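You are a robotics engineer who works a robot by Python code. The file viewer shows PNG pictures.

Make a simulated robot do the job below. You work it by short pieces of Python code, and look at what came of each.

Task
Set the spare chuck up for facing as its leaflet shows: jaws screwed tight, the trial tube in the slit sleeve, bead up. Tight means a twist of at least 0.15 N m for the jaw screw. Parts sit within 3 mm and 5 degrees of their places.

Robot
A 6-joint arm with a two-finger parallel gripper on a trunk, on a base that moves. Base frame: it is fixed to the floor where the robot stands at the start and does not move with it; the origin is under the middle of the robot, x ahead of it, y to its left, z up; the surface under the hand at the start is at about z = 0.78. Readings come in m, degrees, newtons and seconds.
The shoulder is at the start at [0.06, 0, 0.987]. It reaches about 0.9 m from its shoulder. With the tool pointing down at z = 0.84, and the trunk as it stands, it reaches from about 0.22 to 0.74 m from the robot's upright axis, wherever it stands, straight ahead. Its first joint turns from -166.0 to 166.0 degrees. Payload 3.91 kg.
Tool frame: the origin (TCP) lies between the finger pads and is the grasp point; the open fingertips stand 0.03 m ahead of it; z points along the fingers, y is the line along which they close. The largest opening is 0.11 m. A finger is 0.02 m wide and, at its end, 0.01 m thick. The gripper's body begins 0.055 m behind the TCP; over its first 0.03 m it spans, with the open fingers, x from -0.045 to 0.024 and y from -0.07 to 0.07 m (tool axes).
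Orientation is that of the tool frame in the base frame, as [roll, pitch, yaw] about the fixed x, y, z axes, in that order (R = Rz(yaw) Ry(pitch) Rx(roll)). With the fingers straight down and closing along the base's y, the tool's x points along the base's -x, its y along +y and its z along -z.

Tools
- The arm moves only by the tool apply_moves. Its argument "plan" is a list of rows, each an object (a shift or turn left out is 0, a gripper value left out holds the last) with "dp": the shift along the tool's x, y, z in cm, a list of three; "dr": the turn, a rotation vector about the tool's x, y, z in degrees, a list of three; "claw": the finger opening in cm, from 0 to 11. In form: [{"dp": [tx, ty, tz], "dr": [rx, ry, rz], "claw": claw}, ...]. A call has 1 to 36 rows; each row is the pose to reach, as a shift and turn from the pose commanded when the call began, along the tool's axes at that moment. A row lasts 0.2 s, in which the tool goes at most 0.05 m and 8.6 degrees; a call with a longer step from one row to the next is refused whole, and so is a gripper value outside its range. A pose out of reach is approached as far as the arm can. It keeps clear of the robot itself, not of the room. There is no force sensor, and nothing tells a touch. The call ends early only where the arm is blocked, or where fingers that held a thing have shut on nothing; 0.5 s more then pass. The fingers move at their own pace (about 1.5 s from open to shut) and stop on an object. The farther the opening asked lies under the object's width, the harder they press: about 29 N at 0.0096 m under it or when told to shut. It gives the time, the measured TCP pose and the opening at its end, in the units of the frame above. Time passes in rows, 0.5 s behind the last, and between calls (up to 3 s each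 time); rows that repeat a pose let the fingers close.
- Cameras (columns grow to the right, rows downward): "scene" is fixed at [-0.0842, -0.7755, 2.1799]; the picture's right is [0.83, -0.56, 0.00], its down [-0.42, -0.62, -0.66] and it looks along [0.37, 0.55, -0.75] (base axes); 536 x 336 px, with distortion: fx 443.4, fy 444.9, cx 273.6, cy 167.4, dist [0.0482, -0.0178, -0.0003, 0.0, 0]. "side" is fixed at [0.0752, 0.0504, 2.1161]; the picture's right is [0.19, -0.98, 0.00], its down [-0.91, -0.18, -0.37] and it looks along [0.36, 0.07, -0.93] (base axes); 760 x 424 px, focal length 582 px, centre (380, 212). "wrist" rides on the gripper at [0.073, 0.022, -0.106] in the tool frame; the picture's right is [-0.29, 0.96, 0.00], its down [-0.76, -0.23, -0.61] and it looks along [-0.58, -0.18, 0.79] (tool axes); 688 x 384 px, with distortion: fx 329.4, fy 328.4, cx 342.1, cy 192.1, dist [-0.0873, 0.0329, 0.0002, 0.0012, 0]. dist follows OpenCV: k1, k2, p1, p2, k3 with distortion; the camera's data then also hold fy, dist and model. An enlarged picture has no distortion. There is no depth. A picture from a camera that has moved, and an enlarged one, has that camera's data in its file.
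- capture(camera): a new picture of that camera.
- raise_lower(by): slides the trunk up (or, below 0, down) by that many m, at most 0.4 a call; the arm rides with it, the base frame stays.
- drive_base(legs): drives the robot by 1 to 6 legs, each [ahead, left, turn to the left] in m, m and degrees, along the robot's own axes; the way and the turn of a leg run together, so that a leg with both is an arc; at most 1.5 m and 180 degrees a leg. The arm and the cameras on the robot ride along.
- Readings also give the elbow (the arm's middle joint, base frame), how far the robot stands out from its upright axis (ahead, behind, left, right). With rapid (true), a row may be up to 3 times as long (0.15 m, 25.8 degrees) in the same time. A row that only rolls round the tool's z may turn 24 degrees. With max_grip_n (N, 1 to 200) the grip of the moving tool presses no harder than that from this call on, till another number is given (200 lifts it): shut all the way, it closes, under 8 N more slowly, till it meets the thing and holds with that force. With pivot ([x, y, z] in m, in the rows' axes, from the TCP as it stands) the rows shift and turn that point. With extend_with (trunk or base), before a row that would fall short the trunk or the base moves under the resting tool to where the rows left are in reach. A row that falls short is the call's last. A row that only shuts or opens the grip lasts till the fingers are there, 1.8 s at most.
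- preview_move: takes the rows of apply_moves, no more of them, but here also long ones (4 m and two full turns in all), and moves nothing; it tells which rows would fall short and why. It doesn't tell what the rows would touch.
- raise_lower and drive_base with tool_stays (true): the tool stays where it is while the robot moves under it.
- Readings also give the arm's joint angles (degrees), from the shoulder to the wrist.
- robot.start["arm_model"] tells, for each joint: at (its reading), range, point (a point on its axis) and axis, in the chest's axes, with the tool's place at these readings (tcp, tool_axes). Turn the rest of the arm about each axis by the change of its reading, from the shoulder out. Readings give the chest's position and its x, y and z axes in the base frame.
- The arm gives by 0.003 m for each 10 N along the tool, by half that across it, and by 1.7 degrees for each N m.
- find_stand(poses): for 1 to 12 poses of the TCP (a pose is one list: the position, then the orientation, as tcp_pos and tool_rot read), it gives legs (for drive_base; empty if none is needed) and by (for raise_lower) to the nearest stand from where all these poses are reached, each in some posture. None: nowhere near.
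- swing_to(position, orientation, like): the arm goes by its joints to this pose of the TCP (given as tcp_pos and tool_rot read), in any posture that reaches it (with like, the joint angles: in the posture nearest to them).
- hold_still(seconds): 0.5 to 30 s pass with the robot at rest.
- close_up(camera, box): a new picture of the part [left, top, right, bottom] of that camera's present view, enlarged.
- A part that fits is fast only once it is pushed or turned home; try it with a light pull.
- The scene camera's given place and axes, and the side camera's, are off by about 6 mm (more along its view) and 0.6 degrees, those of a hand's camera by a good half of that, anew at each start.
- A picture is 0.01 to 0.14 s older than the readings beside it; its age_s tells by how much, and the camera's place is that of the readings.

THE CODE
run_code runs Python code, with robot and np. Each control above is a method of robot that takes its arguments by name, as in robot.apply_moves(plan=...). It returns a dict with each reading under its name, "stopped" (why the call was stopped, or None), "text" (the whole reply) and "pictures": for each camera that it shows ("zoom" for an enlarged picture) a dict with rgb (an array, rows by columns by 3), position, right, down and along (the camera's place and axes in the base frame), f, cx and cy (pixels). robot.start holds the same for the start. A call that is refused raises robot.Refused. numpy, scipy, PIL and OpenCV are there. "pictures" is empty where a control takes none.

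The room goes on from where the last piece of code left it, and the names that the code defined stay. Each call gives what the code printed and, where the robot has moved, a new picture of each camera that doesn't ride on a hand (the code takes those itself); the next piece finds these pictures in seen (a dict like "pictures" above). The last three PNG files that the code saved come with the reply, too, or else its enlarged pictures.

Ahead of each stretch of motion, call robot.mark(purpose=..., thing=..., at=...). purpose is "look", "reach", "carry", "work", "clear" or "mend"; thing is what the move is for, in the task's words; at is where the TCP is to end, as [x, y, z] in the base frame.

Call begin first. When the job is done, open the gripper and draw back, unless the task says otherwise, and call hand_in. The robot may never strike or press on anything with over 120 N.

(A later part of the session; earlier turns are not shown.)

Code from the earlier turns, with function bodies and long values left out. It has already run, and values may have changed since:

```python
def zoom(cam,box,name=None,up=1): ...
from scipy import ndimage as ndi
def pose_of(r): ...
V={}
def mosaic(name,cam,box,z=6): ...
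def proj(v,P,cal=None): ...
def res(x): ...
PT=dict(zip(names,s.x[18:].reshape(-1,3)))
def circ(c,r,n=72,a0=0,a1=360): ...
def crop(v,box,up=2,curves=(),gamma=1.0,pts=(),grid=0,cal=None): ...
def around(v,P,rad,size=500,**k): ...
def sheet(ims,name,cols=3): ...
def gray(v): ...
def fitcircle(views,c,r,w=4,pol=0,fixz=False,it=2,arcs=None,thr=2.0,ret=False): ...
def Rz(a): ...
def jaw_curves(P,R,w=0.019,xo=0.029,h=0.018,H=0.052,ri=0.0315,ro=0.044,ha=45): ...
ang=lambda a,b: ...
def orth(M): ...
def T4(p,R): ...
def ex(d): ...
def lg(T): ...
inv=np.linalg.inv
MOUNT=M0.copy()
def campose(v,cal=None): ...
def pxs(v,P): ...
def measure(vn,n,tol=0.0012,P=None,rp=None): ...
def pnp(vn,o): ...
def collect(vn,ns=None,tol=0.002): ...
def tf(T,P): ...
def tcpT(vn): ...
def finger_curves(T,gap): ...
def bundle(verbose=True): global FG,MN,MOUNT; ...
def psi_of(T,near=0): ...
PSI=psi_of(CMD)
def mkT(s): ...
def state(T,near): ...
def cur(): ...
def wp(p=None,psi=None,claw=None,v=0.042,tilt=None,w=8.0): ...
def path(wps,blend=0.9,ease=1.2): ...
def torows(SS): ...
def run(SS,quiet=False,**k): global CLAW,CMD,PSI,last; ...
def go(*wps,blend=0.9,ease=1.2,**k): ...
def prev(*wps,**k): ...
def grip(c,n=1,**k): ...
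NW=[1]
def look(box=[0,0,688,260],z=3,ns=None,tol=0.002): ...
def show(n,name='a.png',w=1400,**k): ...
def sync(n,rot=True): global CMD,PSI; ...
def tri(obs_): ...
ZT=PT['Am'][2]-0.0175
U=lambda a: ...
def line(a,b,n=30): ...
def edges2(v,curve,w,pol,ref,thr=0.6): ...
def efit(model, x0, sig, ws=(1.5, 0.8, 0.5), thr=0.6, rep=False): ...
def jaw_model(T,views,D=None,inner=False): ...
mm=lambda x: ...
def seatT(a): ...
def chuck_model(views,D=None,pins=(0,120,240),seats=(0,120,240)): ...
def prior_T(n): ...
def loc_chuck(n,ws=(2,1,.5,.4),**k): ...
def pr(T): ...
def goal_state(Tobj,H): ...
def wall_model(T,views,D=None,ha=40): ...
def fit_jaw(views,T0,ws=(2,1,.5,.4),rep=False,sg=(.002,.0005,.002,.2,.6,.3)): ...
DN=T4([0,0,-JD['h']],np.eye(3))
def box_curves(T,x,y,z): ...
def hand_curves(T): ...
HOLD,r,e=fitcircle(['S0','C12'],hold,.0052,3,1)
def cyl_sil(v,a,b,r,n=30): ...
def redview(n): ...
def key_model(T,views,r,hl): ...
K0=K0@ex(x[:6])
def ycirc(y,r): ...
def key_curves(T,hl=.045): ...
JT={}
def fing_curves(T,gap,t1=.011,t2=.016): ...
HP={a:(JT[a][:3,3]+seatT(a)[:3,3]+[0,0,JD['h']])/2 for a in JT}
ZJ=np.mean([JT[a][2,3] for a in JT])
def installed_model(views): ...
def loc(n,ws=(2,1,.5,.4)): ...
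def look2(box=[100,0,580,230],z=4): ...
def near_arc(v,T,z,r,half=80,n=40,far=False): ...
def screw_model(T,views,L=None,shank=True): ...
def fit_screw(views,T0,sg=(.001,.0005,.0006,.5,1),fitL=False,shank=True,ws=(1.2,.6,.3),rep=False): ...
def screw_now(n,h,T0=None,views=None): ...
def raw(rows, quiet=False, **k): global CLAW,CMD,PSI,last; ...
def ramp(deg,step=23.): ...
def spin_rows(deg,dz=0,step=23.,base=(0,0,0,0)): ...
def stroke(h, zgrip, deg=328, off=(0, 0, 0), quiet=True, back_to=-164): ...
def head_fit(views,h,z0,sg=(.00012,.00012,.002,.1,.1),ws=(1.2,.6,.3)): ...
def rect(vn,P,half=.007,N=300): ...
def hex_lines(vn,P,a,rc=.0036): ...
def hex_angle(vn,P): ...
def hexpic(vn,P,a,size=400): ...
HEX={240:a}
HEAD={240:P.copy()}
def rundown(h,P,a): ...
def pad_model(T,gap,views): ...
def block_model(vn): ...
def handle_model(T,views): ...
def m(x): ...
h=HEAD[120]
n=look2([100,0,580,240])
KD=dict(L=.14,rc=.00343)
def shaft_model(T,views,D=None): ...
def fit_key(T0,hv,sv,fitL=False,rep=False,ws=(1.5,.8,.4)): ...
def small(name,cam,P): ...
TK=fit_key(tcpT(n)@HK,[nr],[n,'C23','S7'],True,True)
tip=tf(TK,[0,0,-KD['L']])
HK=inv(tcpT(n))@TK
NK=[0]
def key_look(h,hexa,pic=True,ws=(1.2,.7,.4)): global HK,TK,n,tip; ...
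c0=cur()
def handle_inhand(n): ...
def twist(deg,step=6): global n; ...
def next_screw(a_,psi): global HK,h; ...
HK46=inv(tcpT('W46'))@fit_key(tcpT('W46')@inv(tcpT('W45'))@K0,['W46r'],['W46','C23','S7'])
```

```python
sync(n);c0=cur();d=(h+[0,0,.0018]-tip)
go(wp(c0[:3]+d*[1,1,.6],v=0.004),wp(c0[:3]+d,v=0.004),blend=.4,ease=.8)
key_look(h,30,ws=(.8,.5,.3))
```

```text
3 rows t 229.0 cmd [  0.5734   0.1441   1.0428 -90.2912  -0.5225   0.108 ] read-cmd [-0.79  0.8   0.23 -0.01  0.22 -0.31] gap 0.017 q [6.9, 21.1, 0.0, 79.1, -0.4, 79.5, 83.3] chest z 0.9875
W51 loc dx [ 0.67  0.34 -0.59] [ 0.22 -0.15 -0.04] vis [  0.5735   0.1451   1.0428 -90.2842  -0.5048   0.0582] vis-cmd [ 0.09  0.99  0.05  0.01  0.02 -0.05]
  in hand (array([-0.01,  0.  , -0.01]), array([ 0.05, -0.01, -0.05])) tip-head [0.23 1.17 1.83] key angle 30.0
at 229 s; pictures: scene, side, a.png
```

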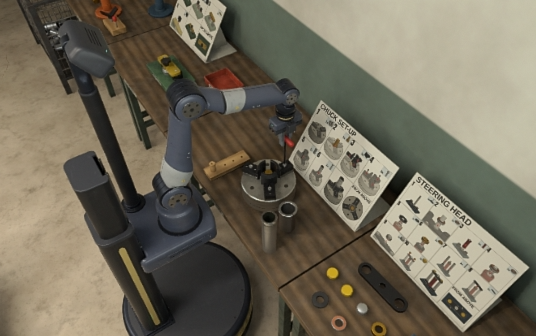

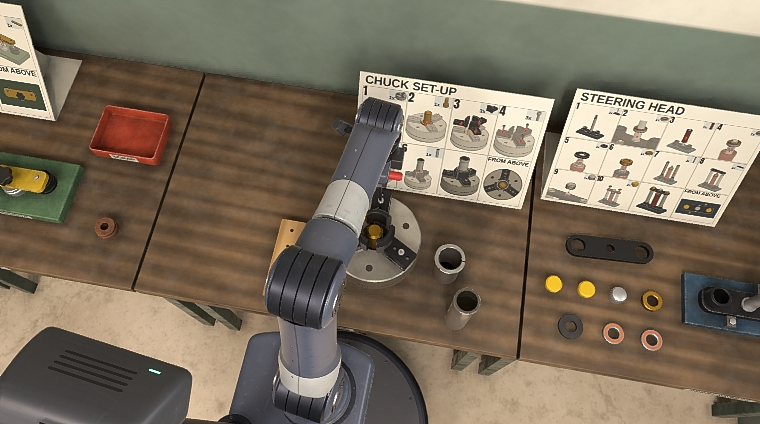

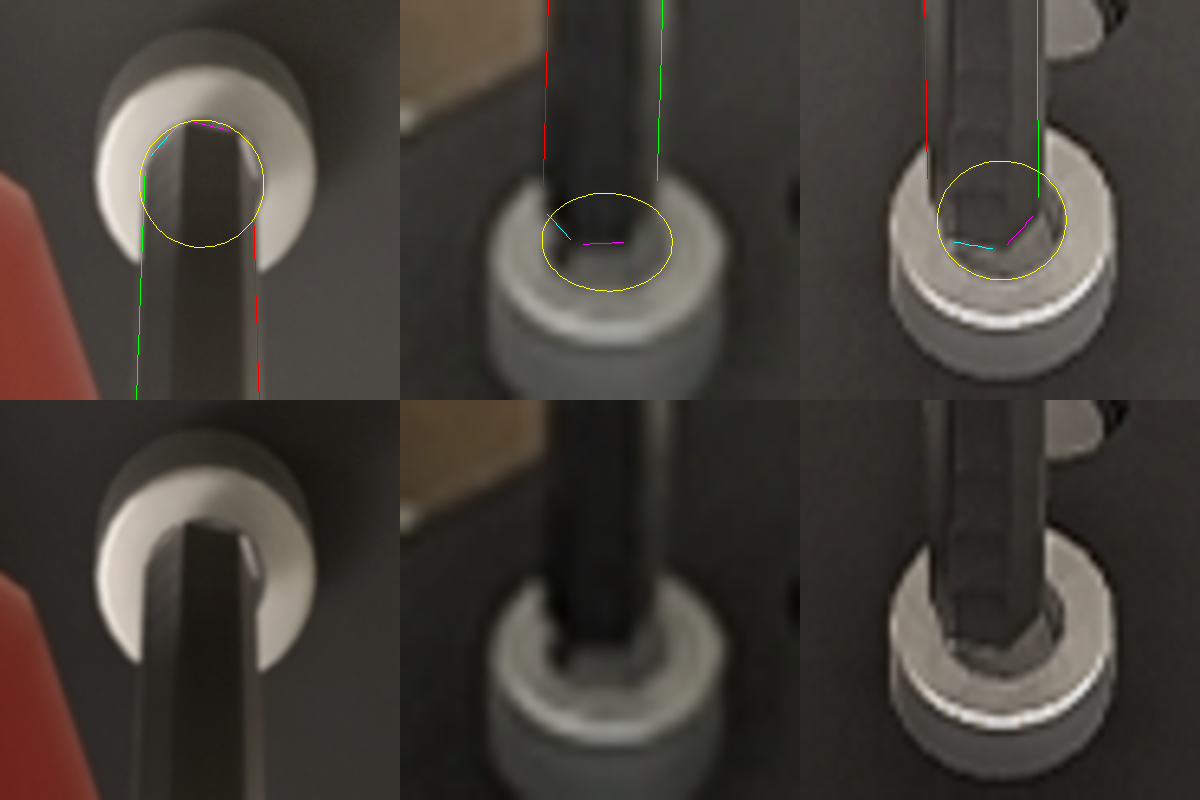

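```python
c0=cur();go(wp(c0[:3]+[-.00015,-.0008,-.0008],v=0.004),ease=.5)
key_look(h,30,ws=(.7,.4,.3))
```

```text
1 rows t 229.5 cmd [  0.5732   0.1433   1.042  -90.2912  -0.5225   0.108 ] read-cmd [-0.94  2.4   1.03 -0.01  0.22 -0.31] gap 0.017 q [7.1, 21.2, 0.0, 79.1, -0.3, 79.5, 83.1] chest z 0.9875
W52 loc dx [-0.6   1.44 -0.43] [ 0.24 -0.15 -0.06] vis [  0.5737   0.1442   1.0427 -90.2949  -0.5179   0.062 ] vis-cmd [ 0.42  0.86  0.7  -0.    0.   -0.05]
  in hand (array([0.01, 0.01, 0.09]), array([-0.05, -0.  ,  0.02])) tip-head [0.42 0.09 1.78] key angle 30.0
at 230 s; pictures: scene, side, a.png
```

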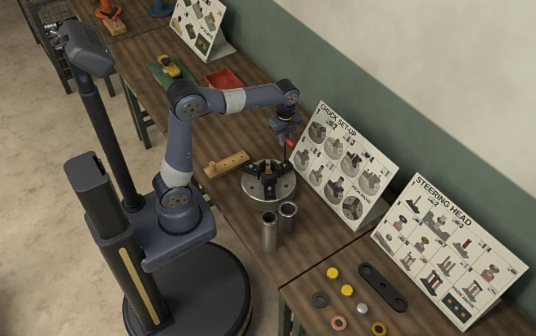

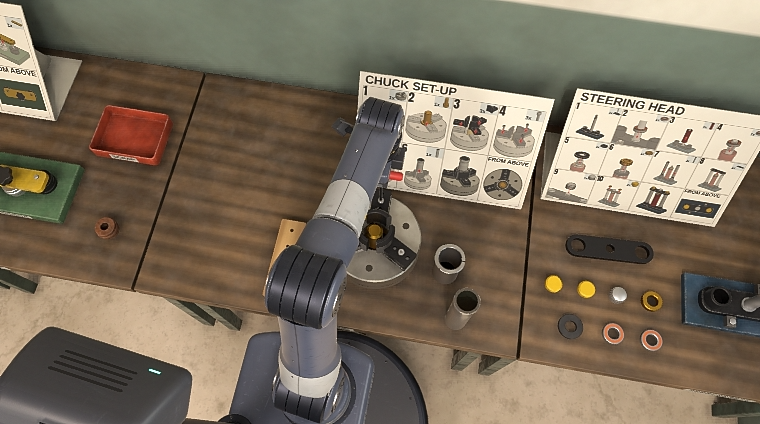

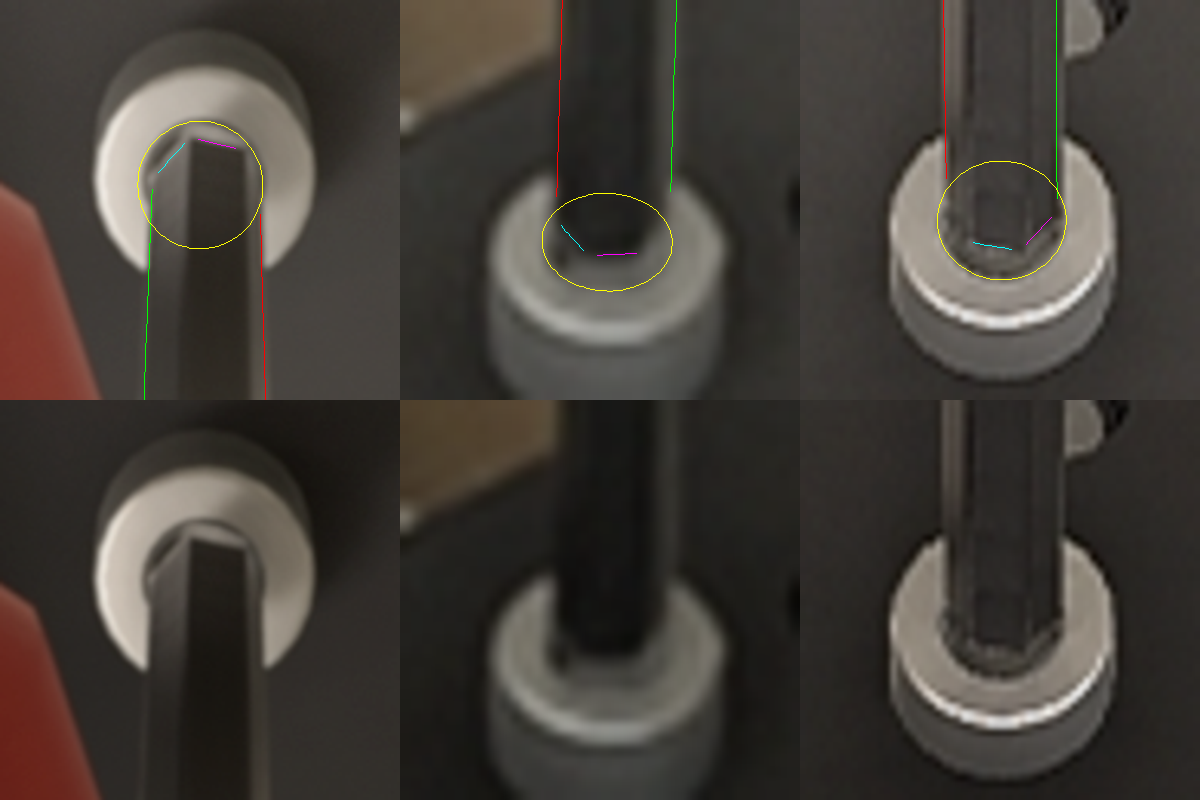

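```python
def push_and_twist(dxy,dz,deg=22):
    global n
    robot.mark(purpose='work',thing='jaw screw',at=[float(h[0]),float(h[1]),1.036])
    hh=handle_inhand(n)
    c0=cur();go(wp(c0[:3]+[dxy[0],dxy[1],-.001],v=.003),wp(c0[:3]+[dxy[0],dxy[1],-dz],v=0.003),ease=.8,blend=.3)
    n=look2([100,0,580,240]);z=tcpT(n)[2,3];h2=handle_inhand(n);print('  z',z,hh,h2)
    ims=[around(n,h+[0,0,.003],.012,400,gamma=.9)]
    if z<1.0378 and abs(h2[1]-hh[1])<.3:
        twist(deg);ims.append(around(n,h+[0,0,.003],.012,400,gamma=.9))
    sheet(ims,'a.png')
push_and_twist((0,0),.0066)
```

```text
3 rows t 230.4 cmd [  0.5732   0.1433   1.0354 -90.2912  -0.5225   0.108 ] read-cmd [-1.14  0.7  -0.27 -0.01  0.22 -0.31] gap 0.017 q [7.2, 21.4, 0.0, 79.9, -0.2, 78.4, 82.9] chest z 0.9876
W53 loc dx [ 0.19  1.19 -1.05] [ 0.19 -0.18 -0.07] vis [  0.5733   0.1439   1.0363 -90.2547  -0.4575   0.0135] vis-cmd [ 0.07  0.56  0.94  0.04  0.06 -0.09]
  z 1.0363056887794126 [ 0.16 -0.25  0.18] [ 0.14 -0.28  0.18]
5 rows t 231.7 cmd [   0.5732    0.1433    1.0354 -112.2912   -0.5225    0.108 ] read-cmd [-1.14  0.9  -0.27  0.89  0.3  -0.13] gap 0.0173 q7 104.1
W54 loc dx [-0.27  0.98  0.11] [ 0.11 -0.14 -0.1 ] vis [   0.5732    0.1435    1.0361 -111.2953   -0.3488    0.1133] vis-cmd [0.01 0.24 0.78 1.   0.17 0.01]
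  handle in hand [ 0.13 -0.15  1.07]
at 232 s; pictures: scene, side, a.png
```

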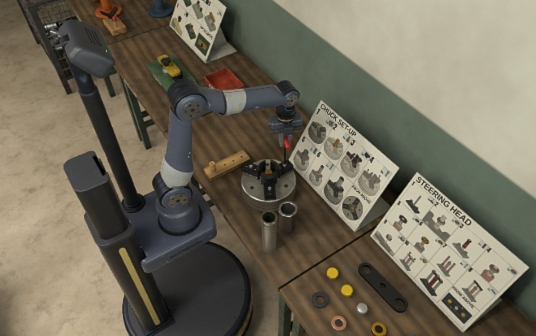

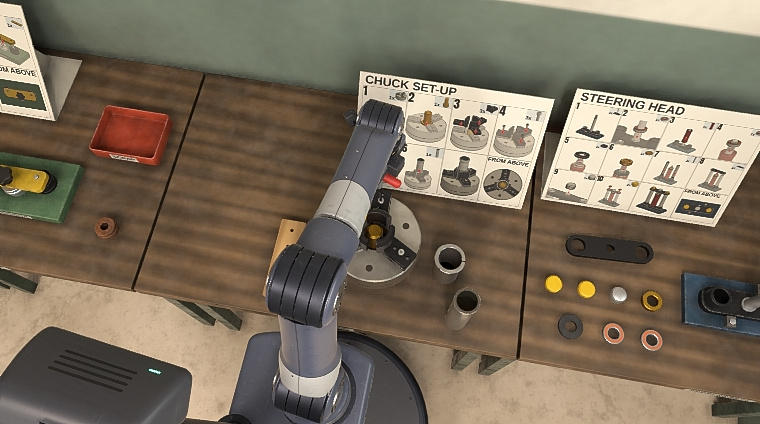

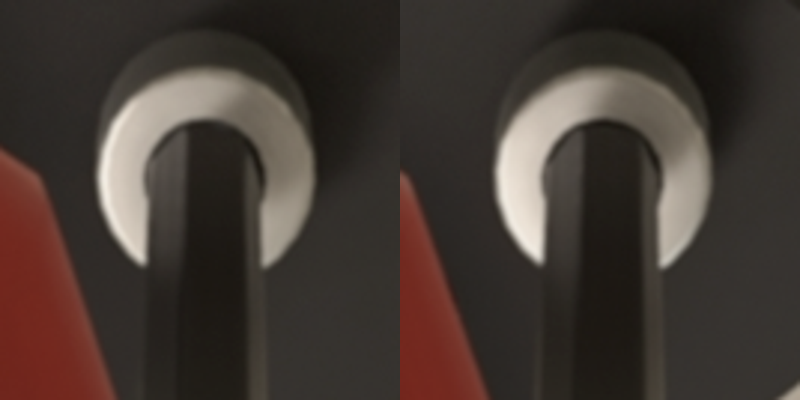

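```python
HK46=HK.copy()
next_screw(240,-64.5)
```

```text
13 rows t 235.3 cmd [  0.4616   0.0767   1.048  -64.5     -0.5225   0.108 ] read-cmd [-0.14  0.04 -0.7  -0.1   0.17 -0.06] gap 0.0171 q [21.0, 7.1, 0.0, 95.0, -0.3, 77.9, 43.4] chest z 0.9869
W55 loc dx [-0.75 -0.46 -0.01] [-0.02  0.09 -0.07] vis [  0.461    0.0759   1.0473 -64.4642  -0.315    0.0704] vis-cmd [-0.66 -0.77 -0.66  0.04  0.21 -0.04]
  in hand (array([-0.  ,  0.14, -0.14]), array([ 0.18, -0.09,  0.05])) tip-head [-0.82 -0.47  6.27] key angle 55.9
  handle [ 0.16 -0.14  0.34]
at 235 s; pictures: scene, side, a.png
```

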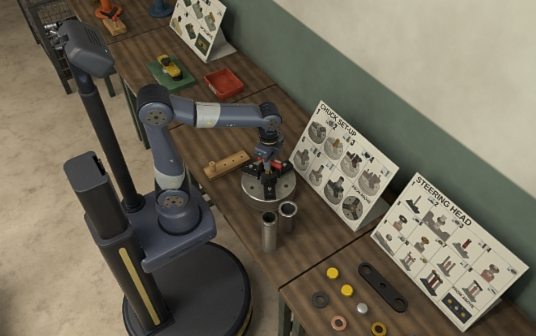

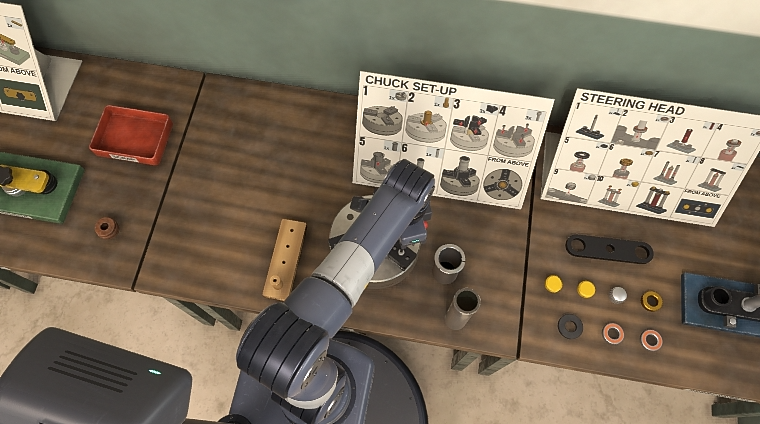

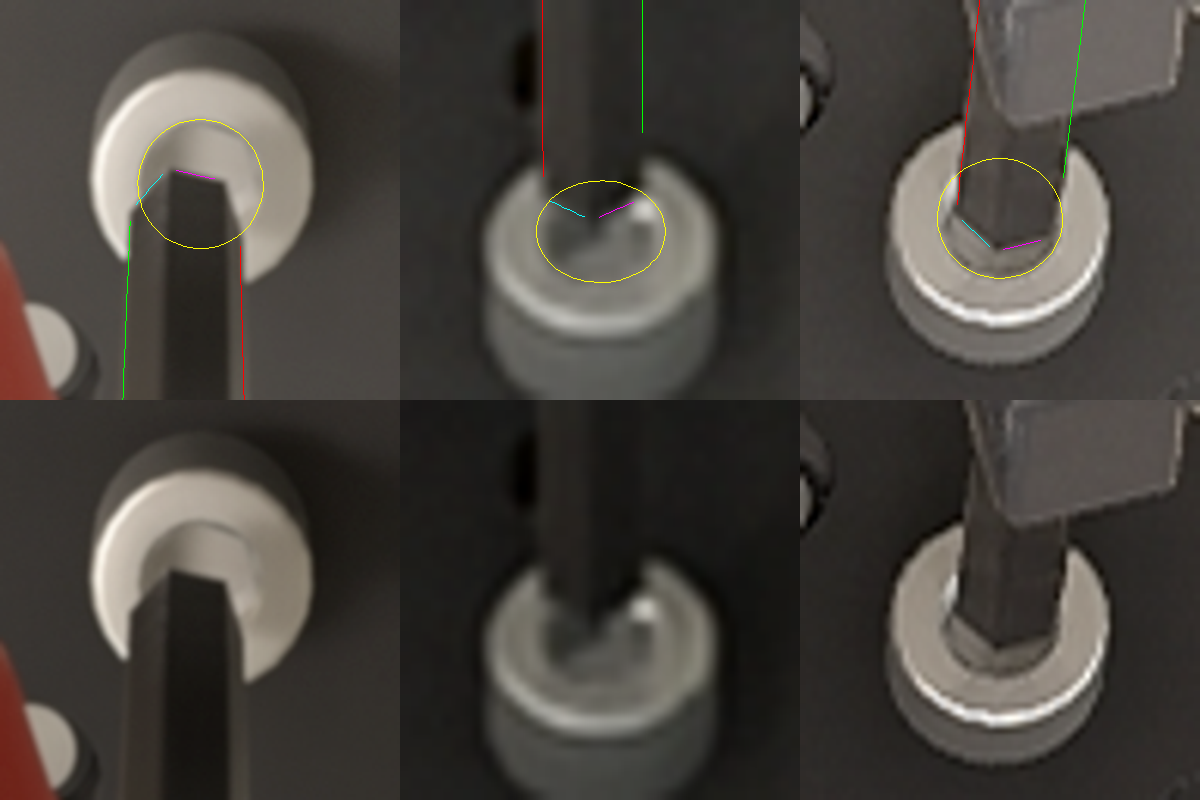

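```python
sync(n);c0=cur();d=(h+[0,0,.0018]-tip)*[.9,.7,1]
go(wp(c0[:3]+d*[1,1,.6],v=0.004),wp(c0[:3]+d,v=0.004),blend=.4,ease=.8)
key_look(h,55,ws=(.8,.5,.3))
small('Sh','side',HOLD);small('Ch','scene',HOLD);print(HOLD,fitcircle(['Sh','Ch'],HOLD-[0,0,.0012],.012,3,0))
sheet([around(v,HOLD,.016,350,curves=[circ(HOLD,.00513)],gamma=.8) for v in('Sh','Ch')],'b.png')
```

```text
2 rows t 236.0 cmd [  0.4617   0.0762   1.0429 -64.4642  -0.315    0.0704] read-cmd [ 0.18  0.17 -0.27 -0.14 -0.04 -0.02] gap 0.0171 q [20.8, 7.3, 0.0, 95.5, -0.3, 77.0, 43.5] chest z 0.9869
W56 loc dx [ 0.07 -0.34 -0.26] [-0.08  0.05 -0.06] vis [  0.4618   0.0763   1.0429 -64.4689  -0.3276  -0.0082] vis-cmd [ 0.13  0.05  0.02 -0.   -0.01 -0.08]
  in hand (array([0.09, 0.07, 0.31]), array([-0.02,  0.01,  0.01])) tip-head [ 0.28 -0.09  2.13] key angle 55.9
[0.3606 0.3432 0.8448] (array([0.3601, 0.3432, 0.8443]), np.float64(0.011748748748132731), np.float64(0.13737811548402387))
at 236 s; pictures: scene, side, a.png, b.png
```

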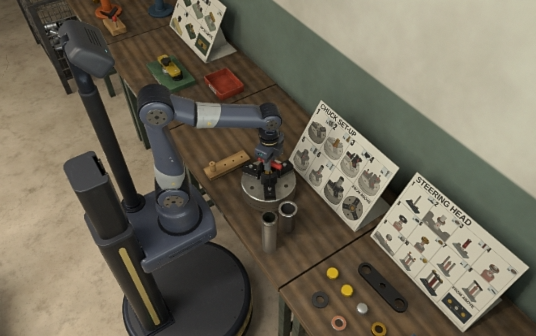

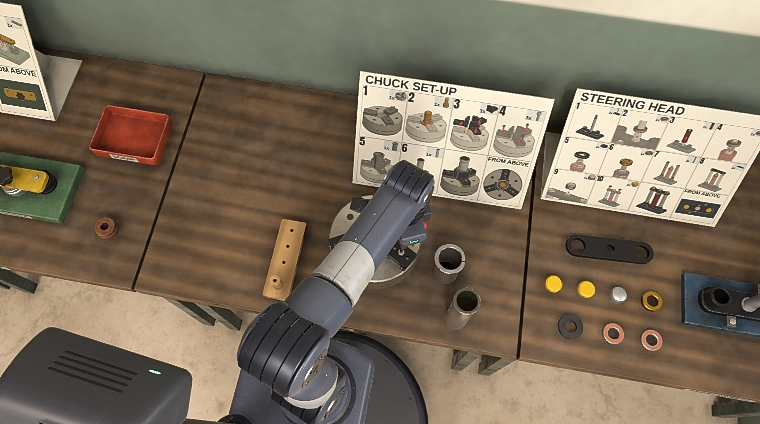

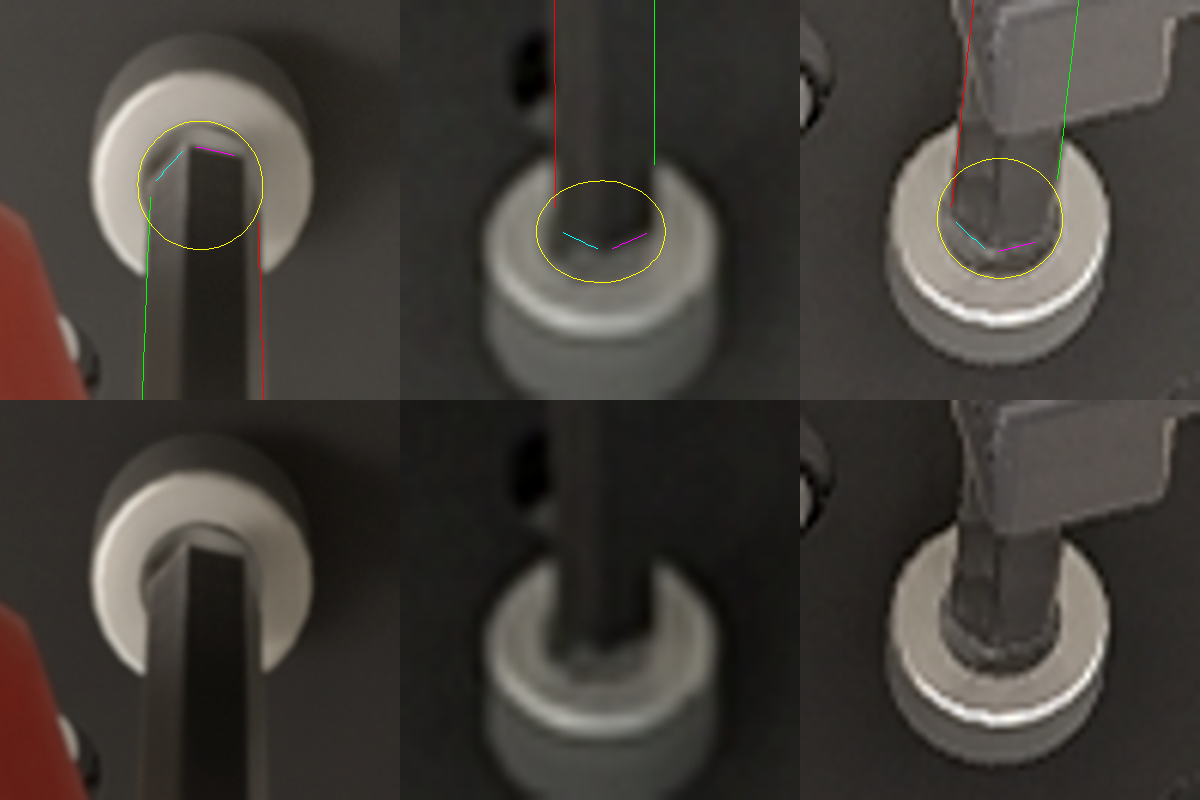

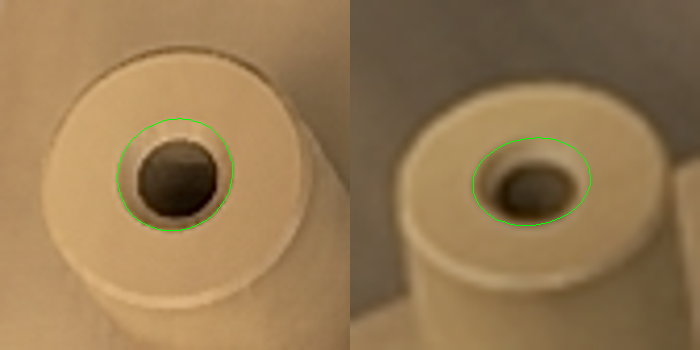

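```python
push_and_twist((-.0001,0),.0073)
```

```text
4 rows t 237.2 cmd [  0.4616   0.0762   1.0356 -64.4642  -0.315    0.0704] read-cmd [-0.92  1.67  1.63 -0.14 -0.14 -0.28] gap 0.0171 q [20.8, 7.5, 0.0, 96.4, -0.4, 75.8, 43.7] chest z 0.9869
W57 loc dx [-1.07 -0.01  0.18] [ 0.05  0.04 -0.07] vis [  0.4614   0.0766   1.0369 -64.4734  -0.4649  -0.0882] vis-cmd [-0.24  0.41  1.33 -0.01 -0.15 -0.16]
  z 1.0368999339621967 [ 0.16 -0.14  0.31] [ 0.17 -0.15  0.28]
5 rows t 238.4 cmd [  0.4616   0.0762   1.0356 -86.4642  -0.315    0.0704] read-cmd [-0.12  0.97  1.73  1.06 -0.08 -0.1 ] gap 0.0174 q7 64.5
W58 loc dx [-0.28 -0.18  0.8 ] [-0.06  0.04 -0.17] vis [  0.4613   0.0767   1.036  -85.2351  -0.3938  -0.0393] vis-cmd [-0.36  0.45  0.48  1.23 -0.08 -0.11]
  handle in hand [ 0.2  -0.18  2.3 ]
at 238 s; pictures: scene, side, a.png
```

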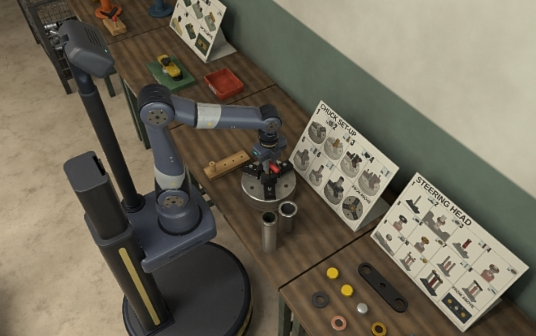

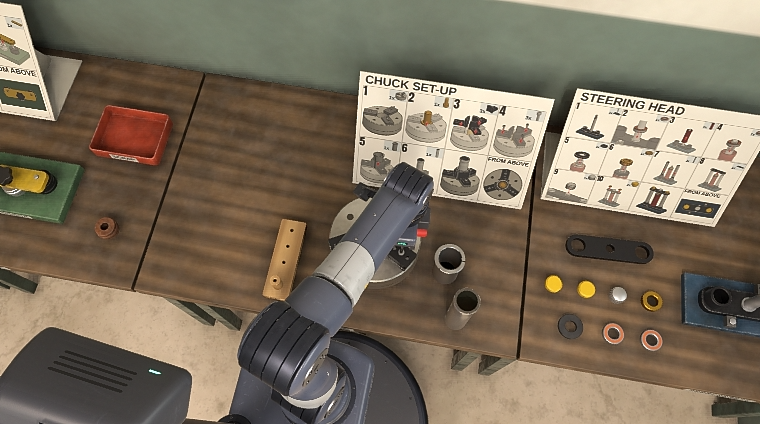

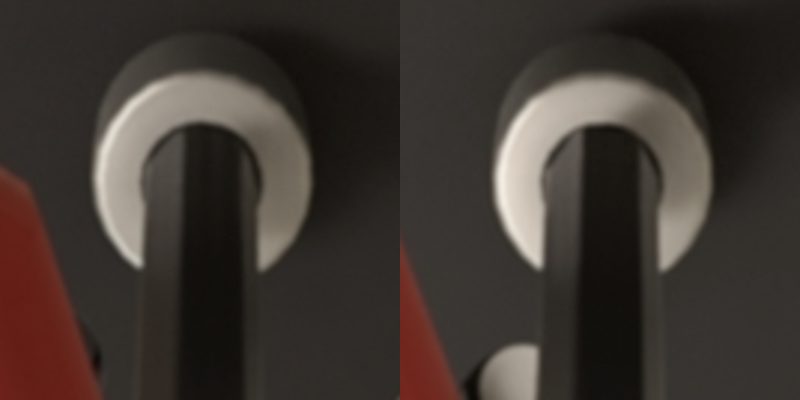

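```python
raw([(0,0,0,-4,None),(0,0,0,-7.5,None)],True)
c0=cur()
robot.mark(purpose='carry',thing='hex key for the jaw screws',at=[float(HOLD[0]),float(HOLD[1]),0.926])
go(wp(c0[:3]+[0,0,.009],v=.006),wp([c0[0],c0[1],1.085],v=0.025),wp([.415,.21,1.085],-86),wp([HOLD[0],HOLD[1],1.045],-89.9),wp([HOLD[0],HOLD[1],0.996],v=.015),blend=.7)
def hold_look(ws=(2,1.2,.7,.4)):
    global n,TK,tip
    NW[0]+=1;NK[0]+=1;n='W%d'%NW[0];v=mosaic(n,'wrist',[172,0,580,240],4);v['cmd']=cur();T0=prior_T(n)
    def m(x):
        v['T']=T0@ex(x)@MOUNT;return block_model(n)
    x,sd=efit(m,np.zeros(6),[.0006]*3+[np.radians(.07)]*3,(2,1,.5,.3),thr=.3);m(x);nr=redview(n);print(n,'vis',state(tcpT(n),PSI))
    cs=small('Ck%d'%NK[0],'scene',HOLD+[0,0,.05]);ss=small('Sk%d'%NK[0],'side',HOLD+[0,0,.03])
    TK=fit_key(tcpT(n)@HK,[nr],[n,cs],ws=ws);tip=tf(TK,[0,0,-KD['L']]);print('  in hand',pr(inv(HK)@inv(tcpT(n))@TK),'tip-holder',np.round((tip-HOLD)*1e3,2),'axis',TK[:3,2])
    sheet([around(v,HOLD+[0,0,.003],.018,400,curves=[q[1] for q in shaft_model(TK,[v])]+[circ(HOLD,.00513)],gamma=.7) for v in(n,cs,ss)],'a.png')
hold_look()
```

```text
15 rows t 242.3 cmd [  0.3606   0.3432   0.996  -89.9     -0.315    0.0704] read-cmd [-1.47  1.16  1.1   0.1  -0.09 -0.07] gap 0.0174 q [-34.6, -2.4, 0.0, 113.2, -0.3, 69.4, 124.3] chest z 0.9869
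W59 vis [  0.3594   0.3445   0.9966 -89.8051  -0.4785  -0.0013]
  in hand (array([ 0.05, -0.09,  0.17]), array([-0.04,  0.05,  0.26])) tip-holder [-0.68  0.92  9.29] axis [0.0017 0.0046 1.    ]
at 242 s; pictures: scene, side, a.png
```

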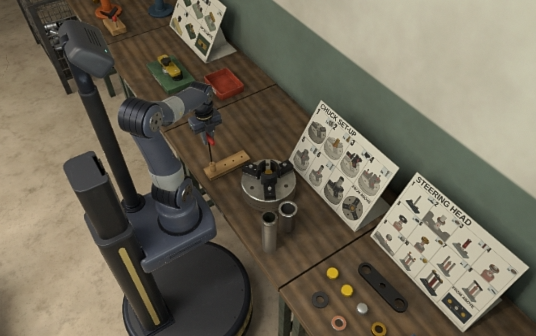

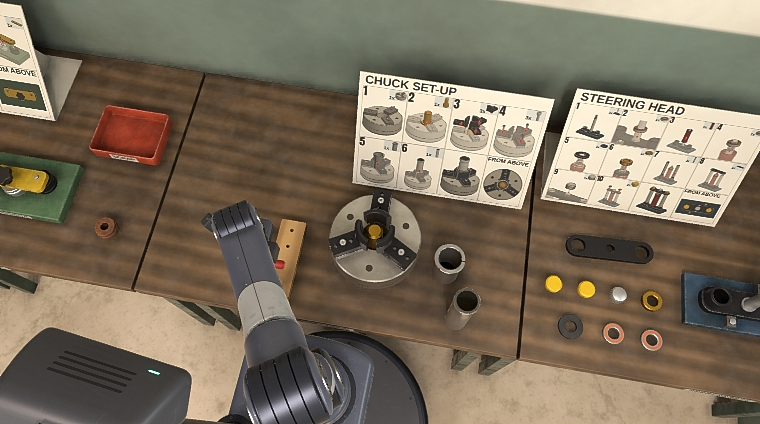

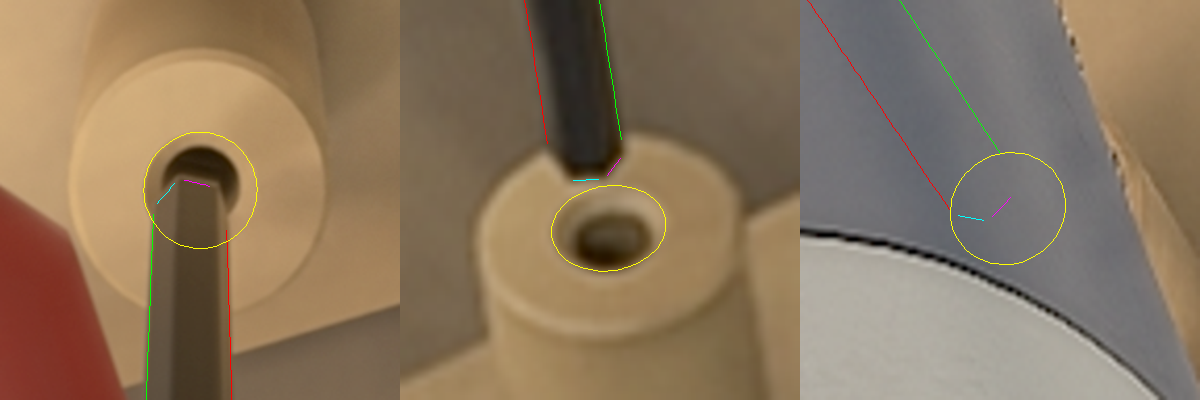

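```python
sync(n);c0=cur();d=(HOLD-tip)*[1,.85,0]
go(wp(c0[:3]+d-[0,0,.006],v=0.004),wp(c0[:3]+d-[0,0,.015],v=0.005),wp([HOLD[0]-.0003,HOLD[1]+.0003,0.932],v=0.014),wp([HOLD[0]-.0003,HOLD[1]+.0003,0.9248],v=0.005),blend=.5,ease=.8)
mosaic('S8','side',[315,180,500,335]);mosaic('C24','scene',[185,110,330,262])
K1=fit_key(K0,[redview('C24')],['C24']);print('key vs start',pr(inv(K0)@K1))
for a_ in(0,120,240):
    P=head_fit(['S8','C24'],HP[a_],ZJ+.008,sg=(.001,.001,.002,.1,.1));print(a_,(P-seatT(a_)[:3,3])*1e3,HEX[a_],hex_angle('S6',P),hex_angle('S8',P))
    JT[a_]=fit_jaw(['S8','C24'],JT[a_],sg=(.001,.001,.0005,.1,.1,.5),ws=(1,.6,.5));print('  ',pr(inv(seatT(a_))@JT[a_]@DN))
SL,r,e=fitcircle(['S8','C24'],PT['sleeve'],.0341,3,-1);print(SL,r,PT['sleeve'])
print(fitcircle(['S8','C24'],PT['tube'],.0211,3,1),PT['tube'])
def sleeve_curves(c,a): return [circ(c,.0341),circ(c-[0,0,.005],.0341),circ([c[0],c[1],ZT],.030),circ(c,.0255),np.array([c+.025*U(a),c+.036*U(a)]),np.array([c+.03*U(a),[*(c+.03*U(a))[:2],ZT]])]
sheet([around(v,SL-[0,0,.04],.075,500,curves=sleeve_curves(SL,-90),gamma=.7) for v in('S8','C24','W0')]+[around(v,SL,.05,500,curves=sleeve_curves(SL,-90),gamma=.7) for v in('W3','S8')]+[around('C24',K0[:3,3]-[0,0,.03],.08,500,curves=key_curves(K0),gamma=.7)],'a.png')
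zoom('side',[480,158,532,205],'b.png',1.6);
```

```text
10 rows t 244.6 cmd [  0.3603   0.3435   0.9248 -89.8051  -0.4785  -0.0013] read-cmd [-0.17  1.16  2.    0.01  0.08 -0.2 ] gap 0.0174 q [-34.4, 5.2, 0.0, 120.5, -0.4, 54.4, 124.2] chest z 0.9871
key vs start (array([-0.03,  0.02,  0.26]), array([ 0.77, -0.6 ,  0.58]))
0 [ 0.0493 -0.0299 25.8726] 27.5 30.5 27.5
   (array([ 0.62,  0.12, -0.24]), array([ 0.07, -0.05, -0.02]))
120 [ 0.0145  0.0283 25.8004] 31.5 41.0 18.5
   (array([-0.37,  0.15,  0.14]), array([ 0.11, -0.01, -0.08]))
240 [-0.0472 -0.0747 25.947 ] 54.0 56.5 48.5
   (array([ 0.03, -0.14,  0.55]), array([-0.04, -0.11,  0.6 ]))
[ 0.4691 -0.0305  0.8887] 0.03398806374411509 [ 0.469  -0.0306  0.8889]
(array([ 0.3632, -0.0708,  0.9693]), np.float64(0.02101581852613636), np.float64(0.0655908827558848)) [ 0.3632 -0.0708  0.9693]
at 245 s; pictures: scene, side, a.png, b.png
```

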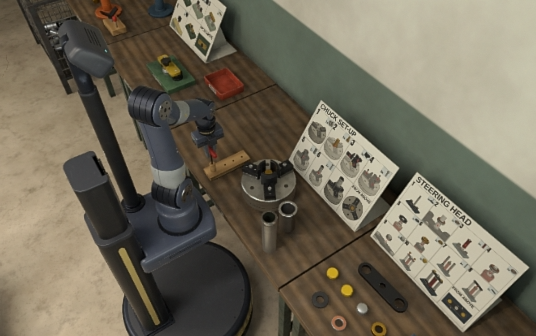

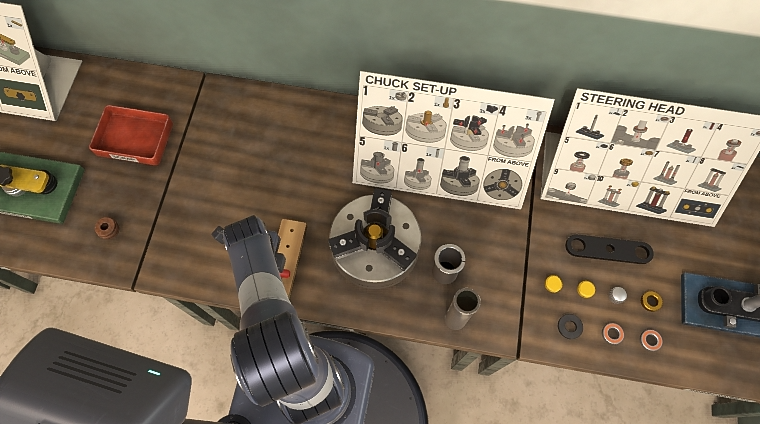

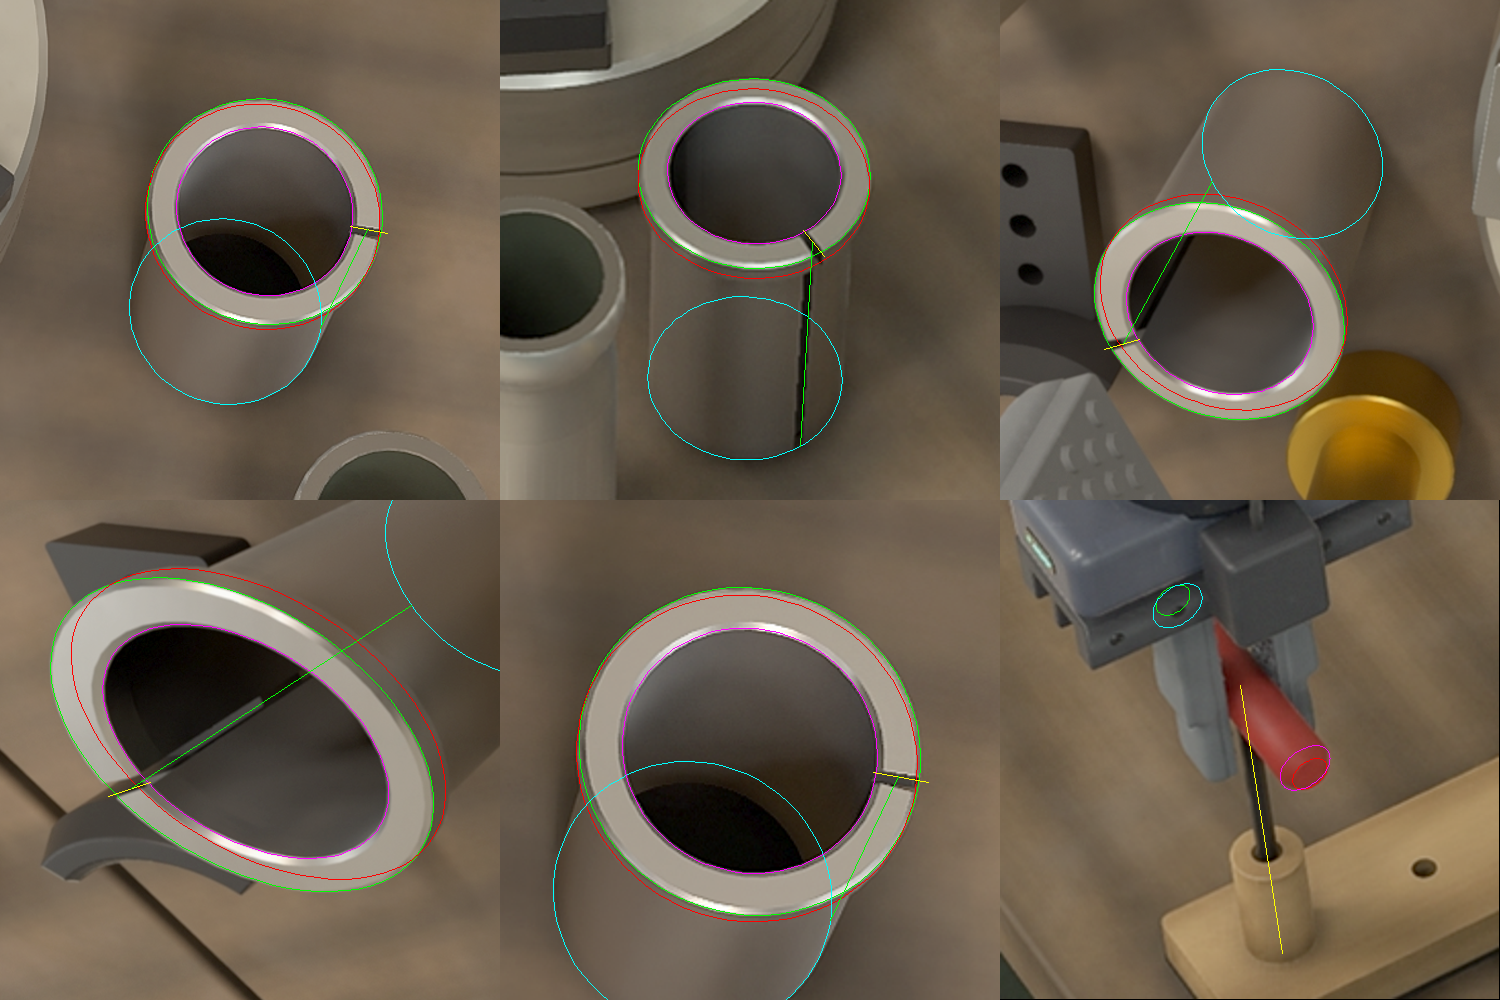

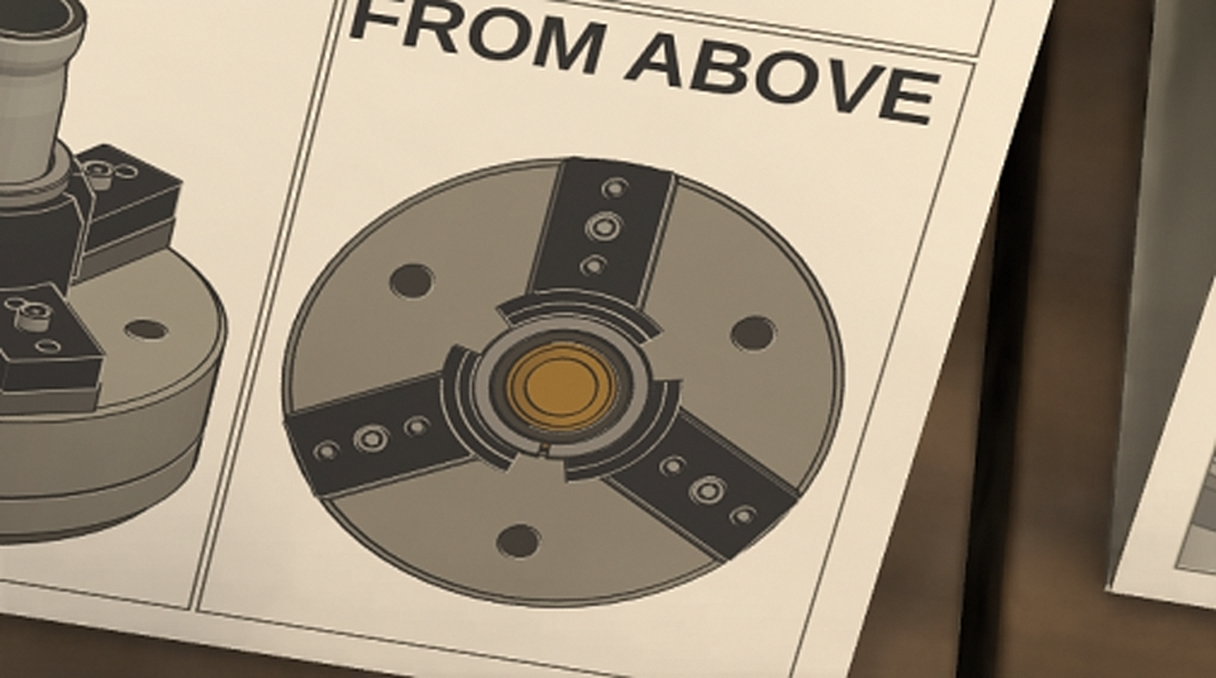

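```python
def slit_angle(vn,c,a0,span=15):
    A=np.arange(a0-span,a0+span,.2);pr_=[]
    for a in A:
        uv=proj(vn,line(c+.0275*U(a),c+.032*U(a),8));pr_.append(ndi.map_coordinates(gray(V[vn]),[uv[:,1],uv[:,0]],order=1).mean())
    p=np.array(pr_);w=np.clip((np.median(p)+p.min())/2-p,0,None)>0;return A[w].mean()
print([round(slit_angle(v,SL,-91),1) for v in('S8','C24','W0','W1','W3')])
def flange_model(T,views,x):
    L=[]
    for v in views: L+=[near_arc(v,T,-x[0],x[1],60,60),near_arc(v,T,-x[2],x[1],60,60,far=True),near_arc(v,T,-x[4],x[3],70,60)]+cyl_sil(v,tf(T,[0,0,-.03]),tf(T,[0,0,-.1]),x[3],40)
    return L
TSL=T4(SL,np.eye(3))
xf,sd=efit(lambda x:flange_model(TSL,['S8','C24','W0','W1','W3','W13'],x),[.0055,.0342,.001,.030,.1075],[.002,.0005,.001,.0005,.002],(1.2,.7,.4));print(xf,sd,SL[2]-ZT)
cv_=[circ(SL-[0,0,z],xf[1]) for z in(xf[0],xf[2])]
sheet([crop('W11',[0,200,400,650],1.3,curves=cv_,gamma=.7),crop('W4',[0,450,400,850],1.45,curves=cv_,gamma=.7),around('W3',SL+.034*U(110),.02,580,curves=cv_,gamma=.7)],'a.png')
```

```text
[np.float64(-91.5), np.float64(-91.3), np.float64(-91.3), np.float64(-91.6), np.float64(-91.6)]
[ 0.007   0.0338 -0.0005  0.03    0.1071] [0.0001 0.0001 0.0001 0.     0.0001] 0.10833725686197648
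at 245 s; pictures: a.png
```

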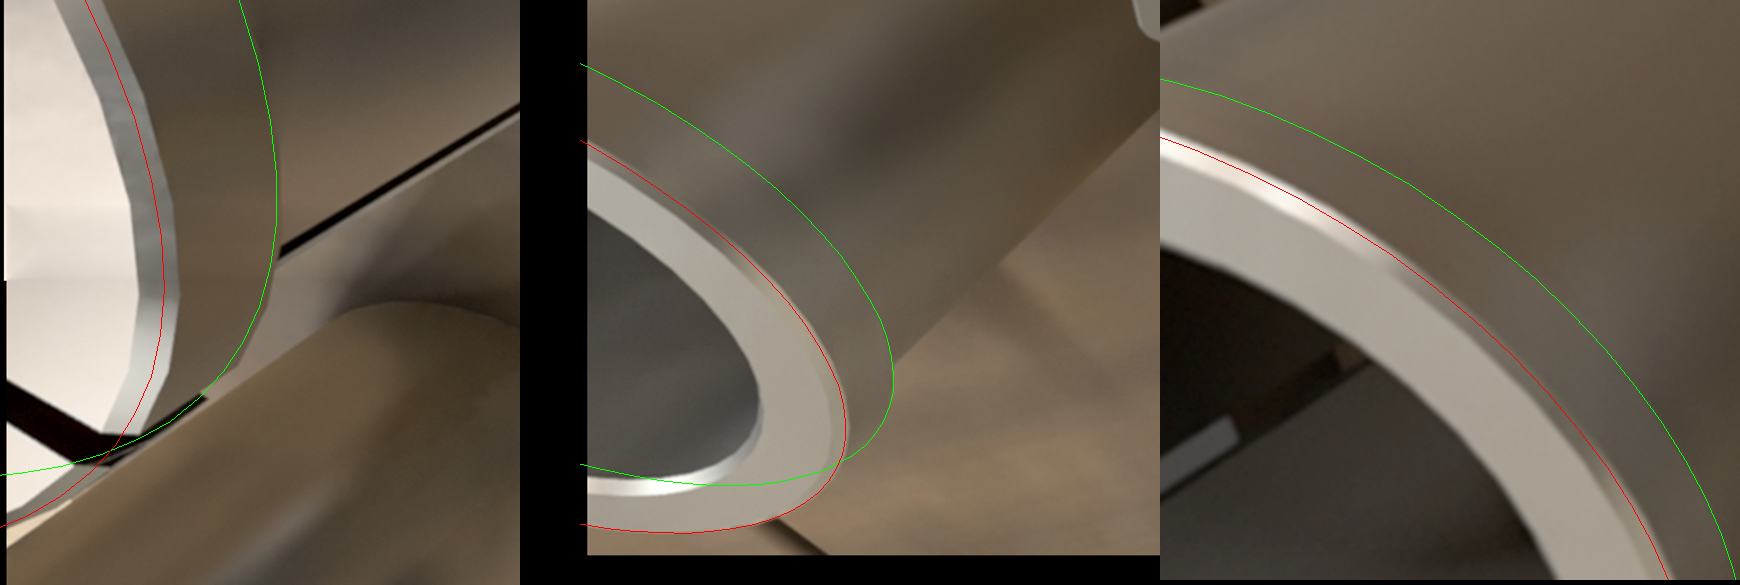

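```python
c0=cur()
robot.mark(purpose='clear',thing='hex key for the jaw screws',at=[float(c0[0]),float(c0[1]),0.99])
grip(3.2)
g=np.array([SL[0],SL[1],0.9133]);PT['sleeve']=SL.copy()
robot.mark(purpose='reach',thing='slit sleeve',at=list(map(float,g)))
go(wp([c0[0],c0[1],0.995],None,4.0,v=0.025,tilt=[0,0]),wp([g[0]-.003,g[1]+.015,0.995],-32,8.6),wp([g[0],g[1],0.95],-30,v=.025),wp(g+[0,0,.004],v=0.016),max_grip_n=200)
n=look([60,0,640,250],z=3,ns=['sleeve','tube']);show(n,w=1000,gamma=.7)
print(tf(inv(tcpT(n)),SL))
small('Sk','side',K0[:3,3]);small('Ck','scene',K0[:3,3]-[0,0,.03]);K1=fit_key(K0,[redview('Sk'),redview('Ck')],[]);print('key vs start',pr(inv(K0)@K1))
```

```text
1 rows t 245.6 cmd [  0.3603   0.3435   0.9248 -89.8051  -0.4785  -0.0013] read-cmd [ 0.03 -0.84 -0.8   0.01  0.08 -0.1 ] gap 0.0318 q [-34.4, 5.4, 0.0, 120.7, -0.5, 54.0, 124.2] chest z 0.9869
17 rows t 249.5 cmd [  0.4691  -0.0305   0.9173 -30.       0.      -0.    ] read-cmd [ 1.44 -0.29 -1.6  -0.1   0.33 -0.42] gap 0.0869 q [35.4, 25.8, 0.0, 97.1, 0.6, 57.0, -5.8] chest z 0.9869
W60 ['sleeve'] vis [  0.4713  -0.0319   0.9139 -30.2273   0.2074  -0.3837] vis-cmd [ 2.19 -1.39 -3.39 -0.23  0.21 -0.38]
[ 0.0027 -0.0001  0.0252]
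key vs start (array([ 0.27,  0.1 , -0.05]), array([ 0.49, -0.  ,  0.38]))
at 250 s; pictures: scene, side, a.png
```

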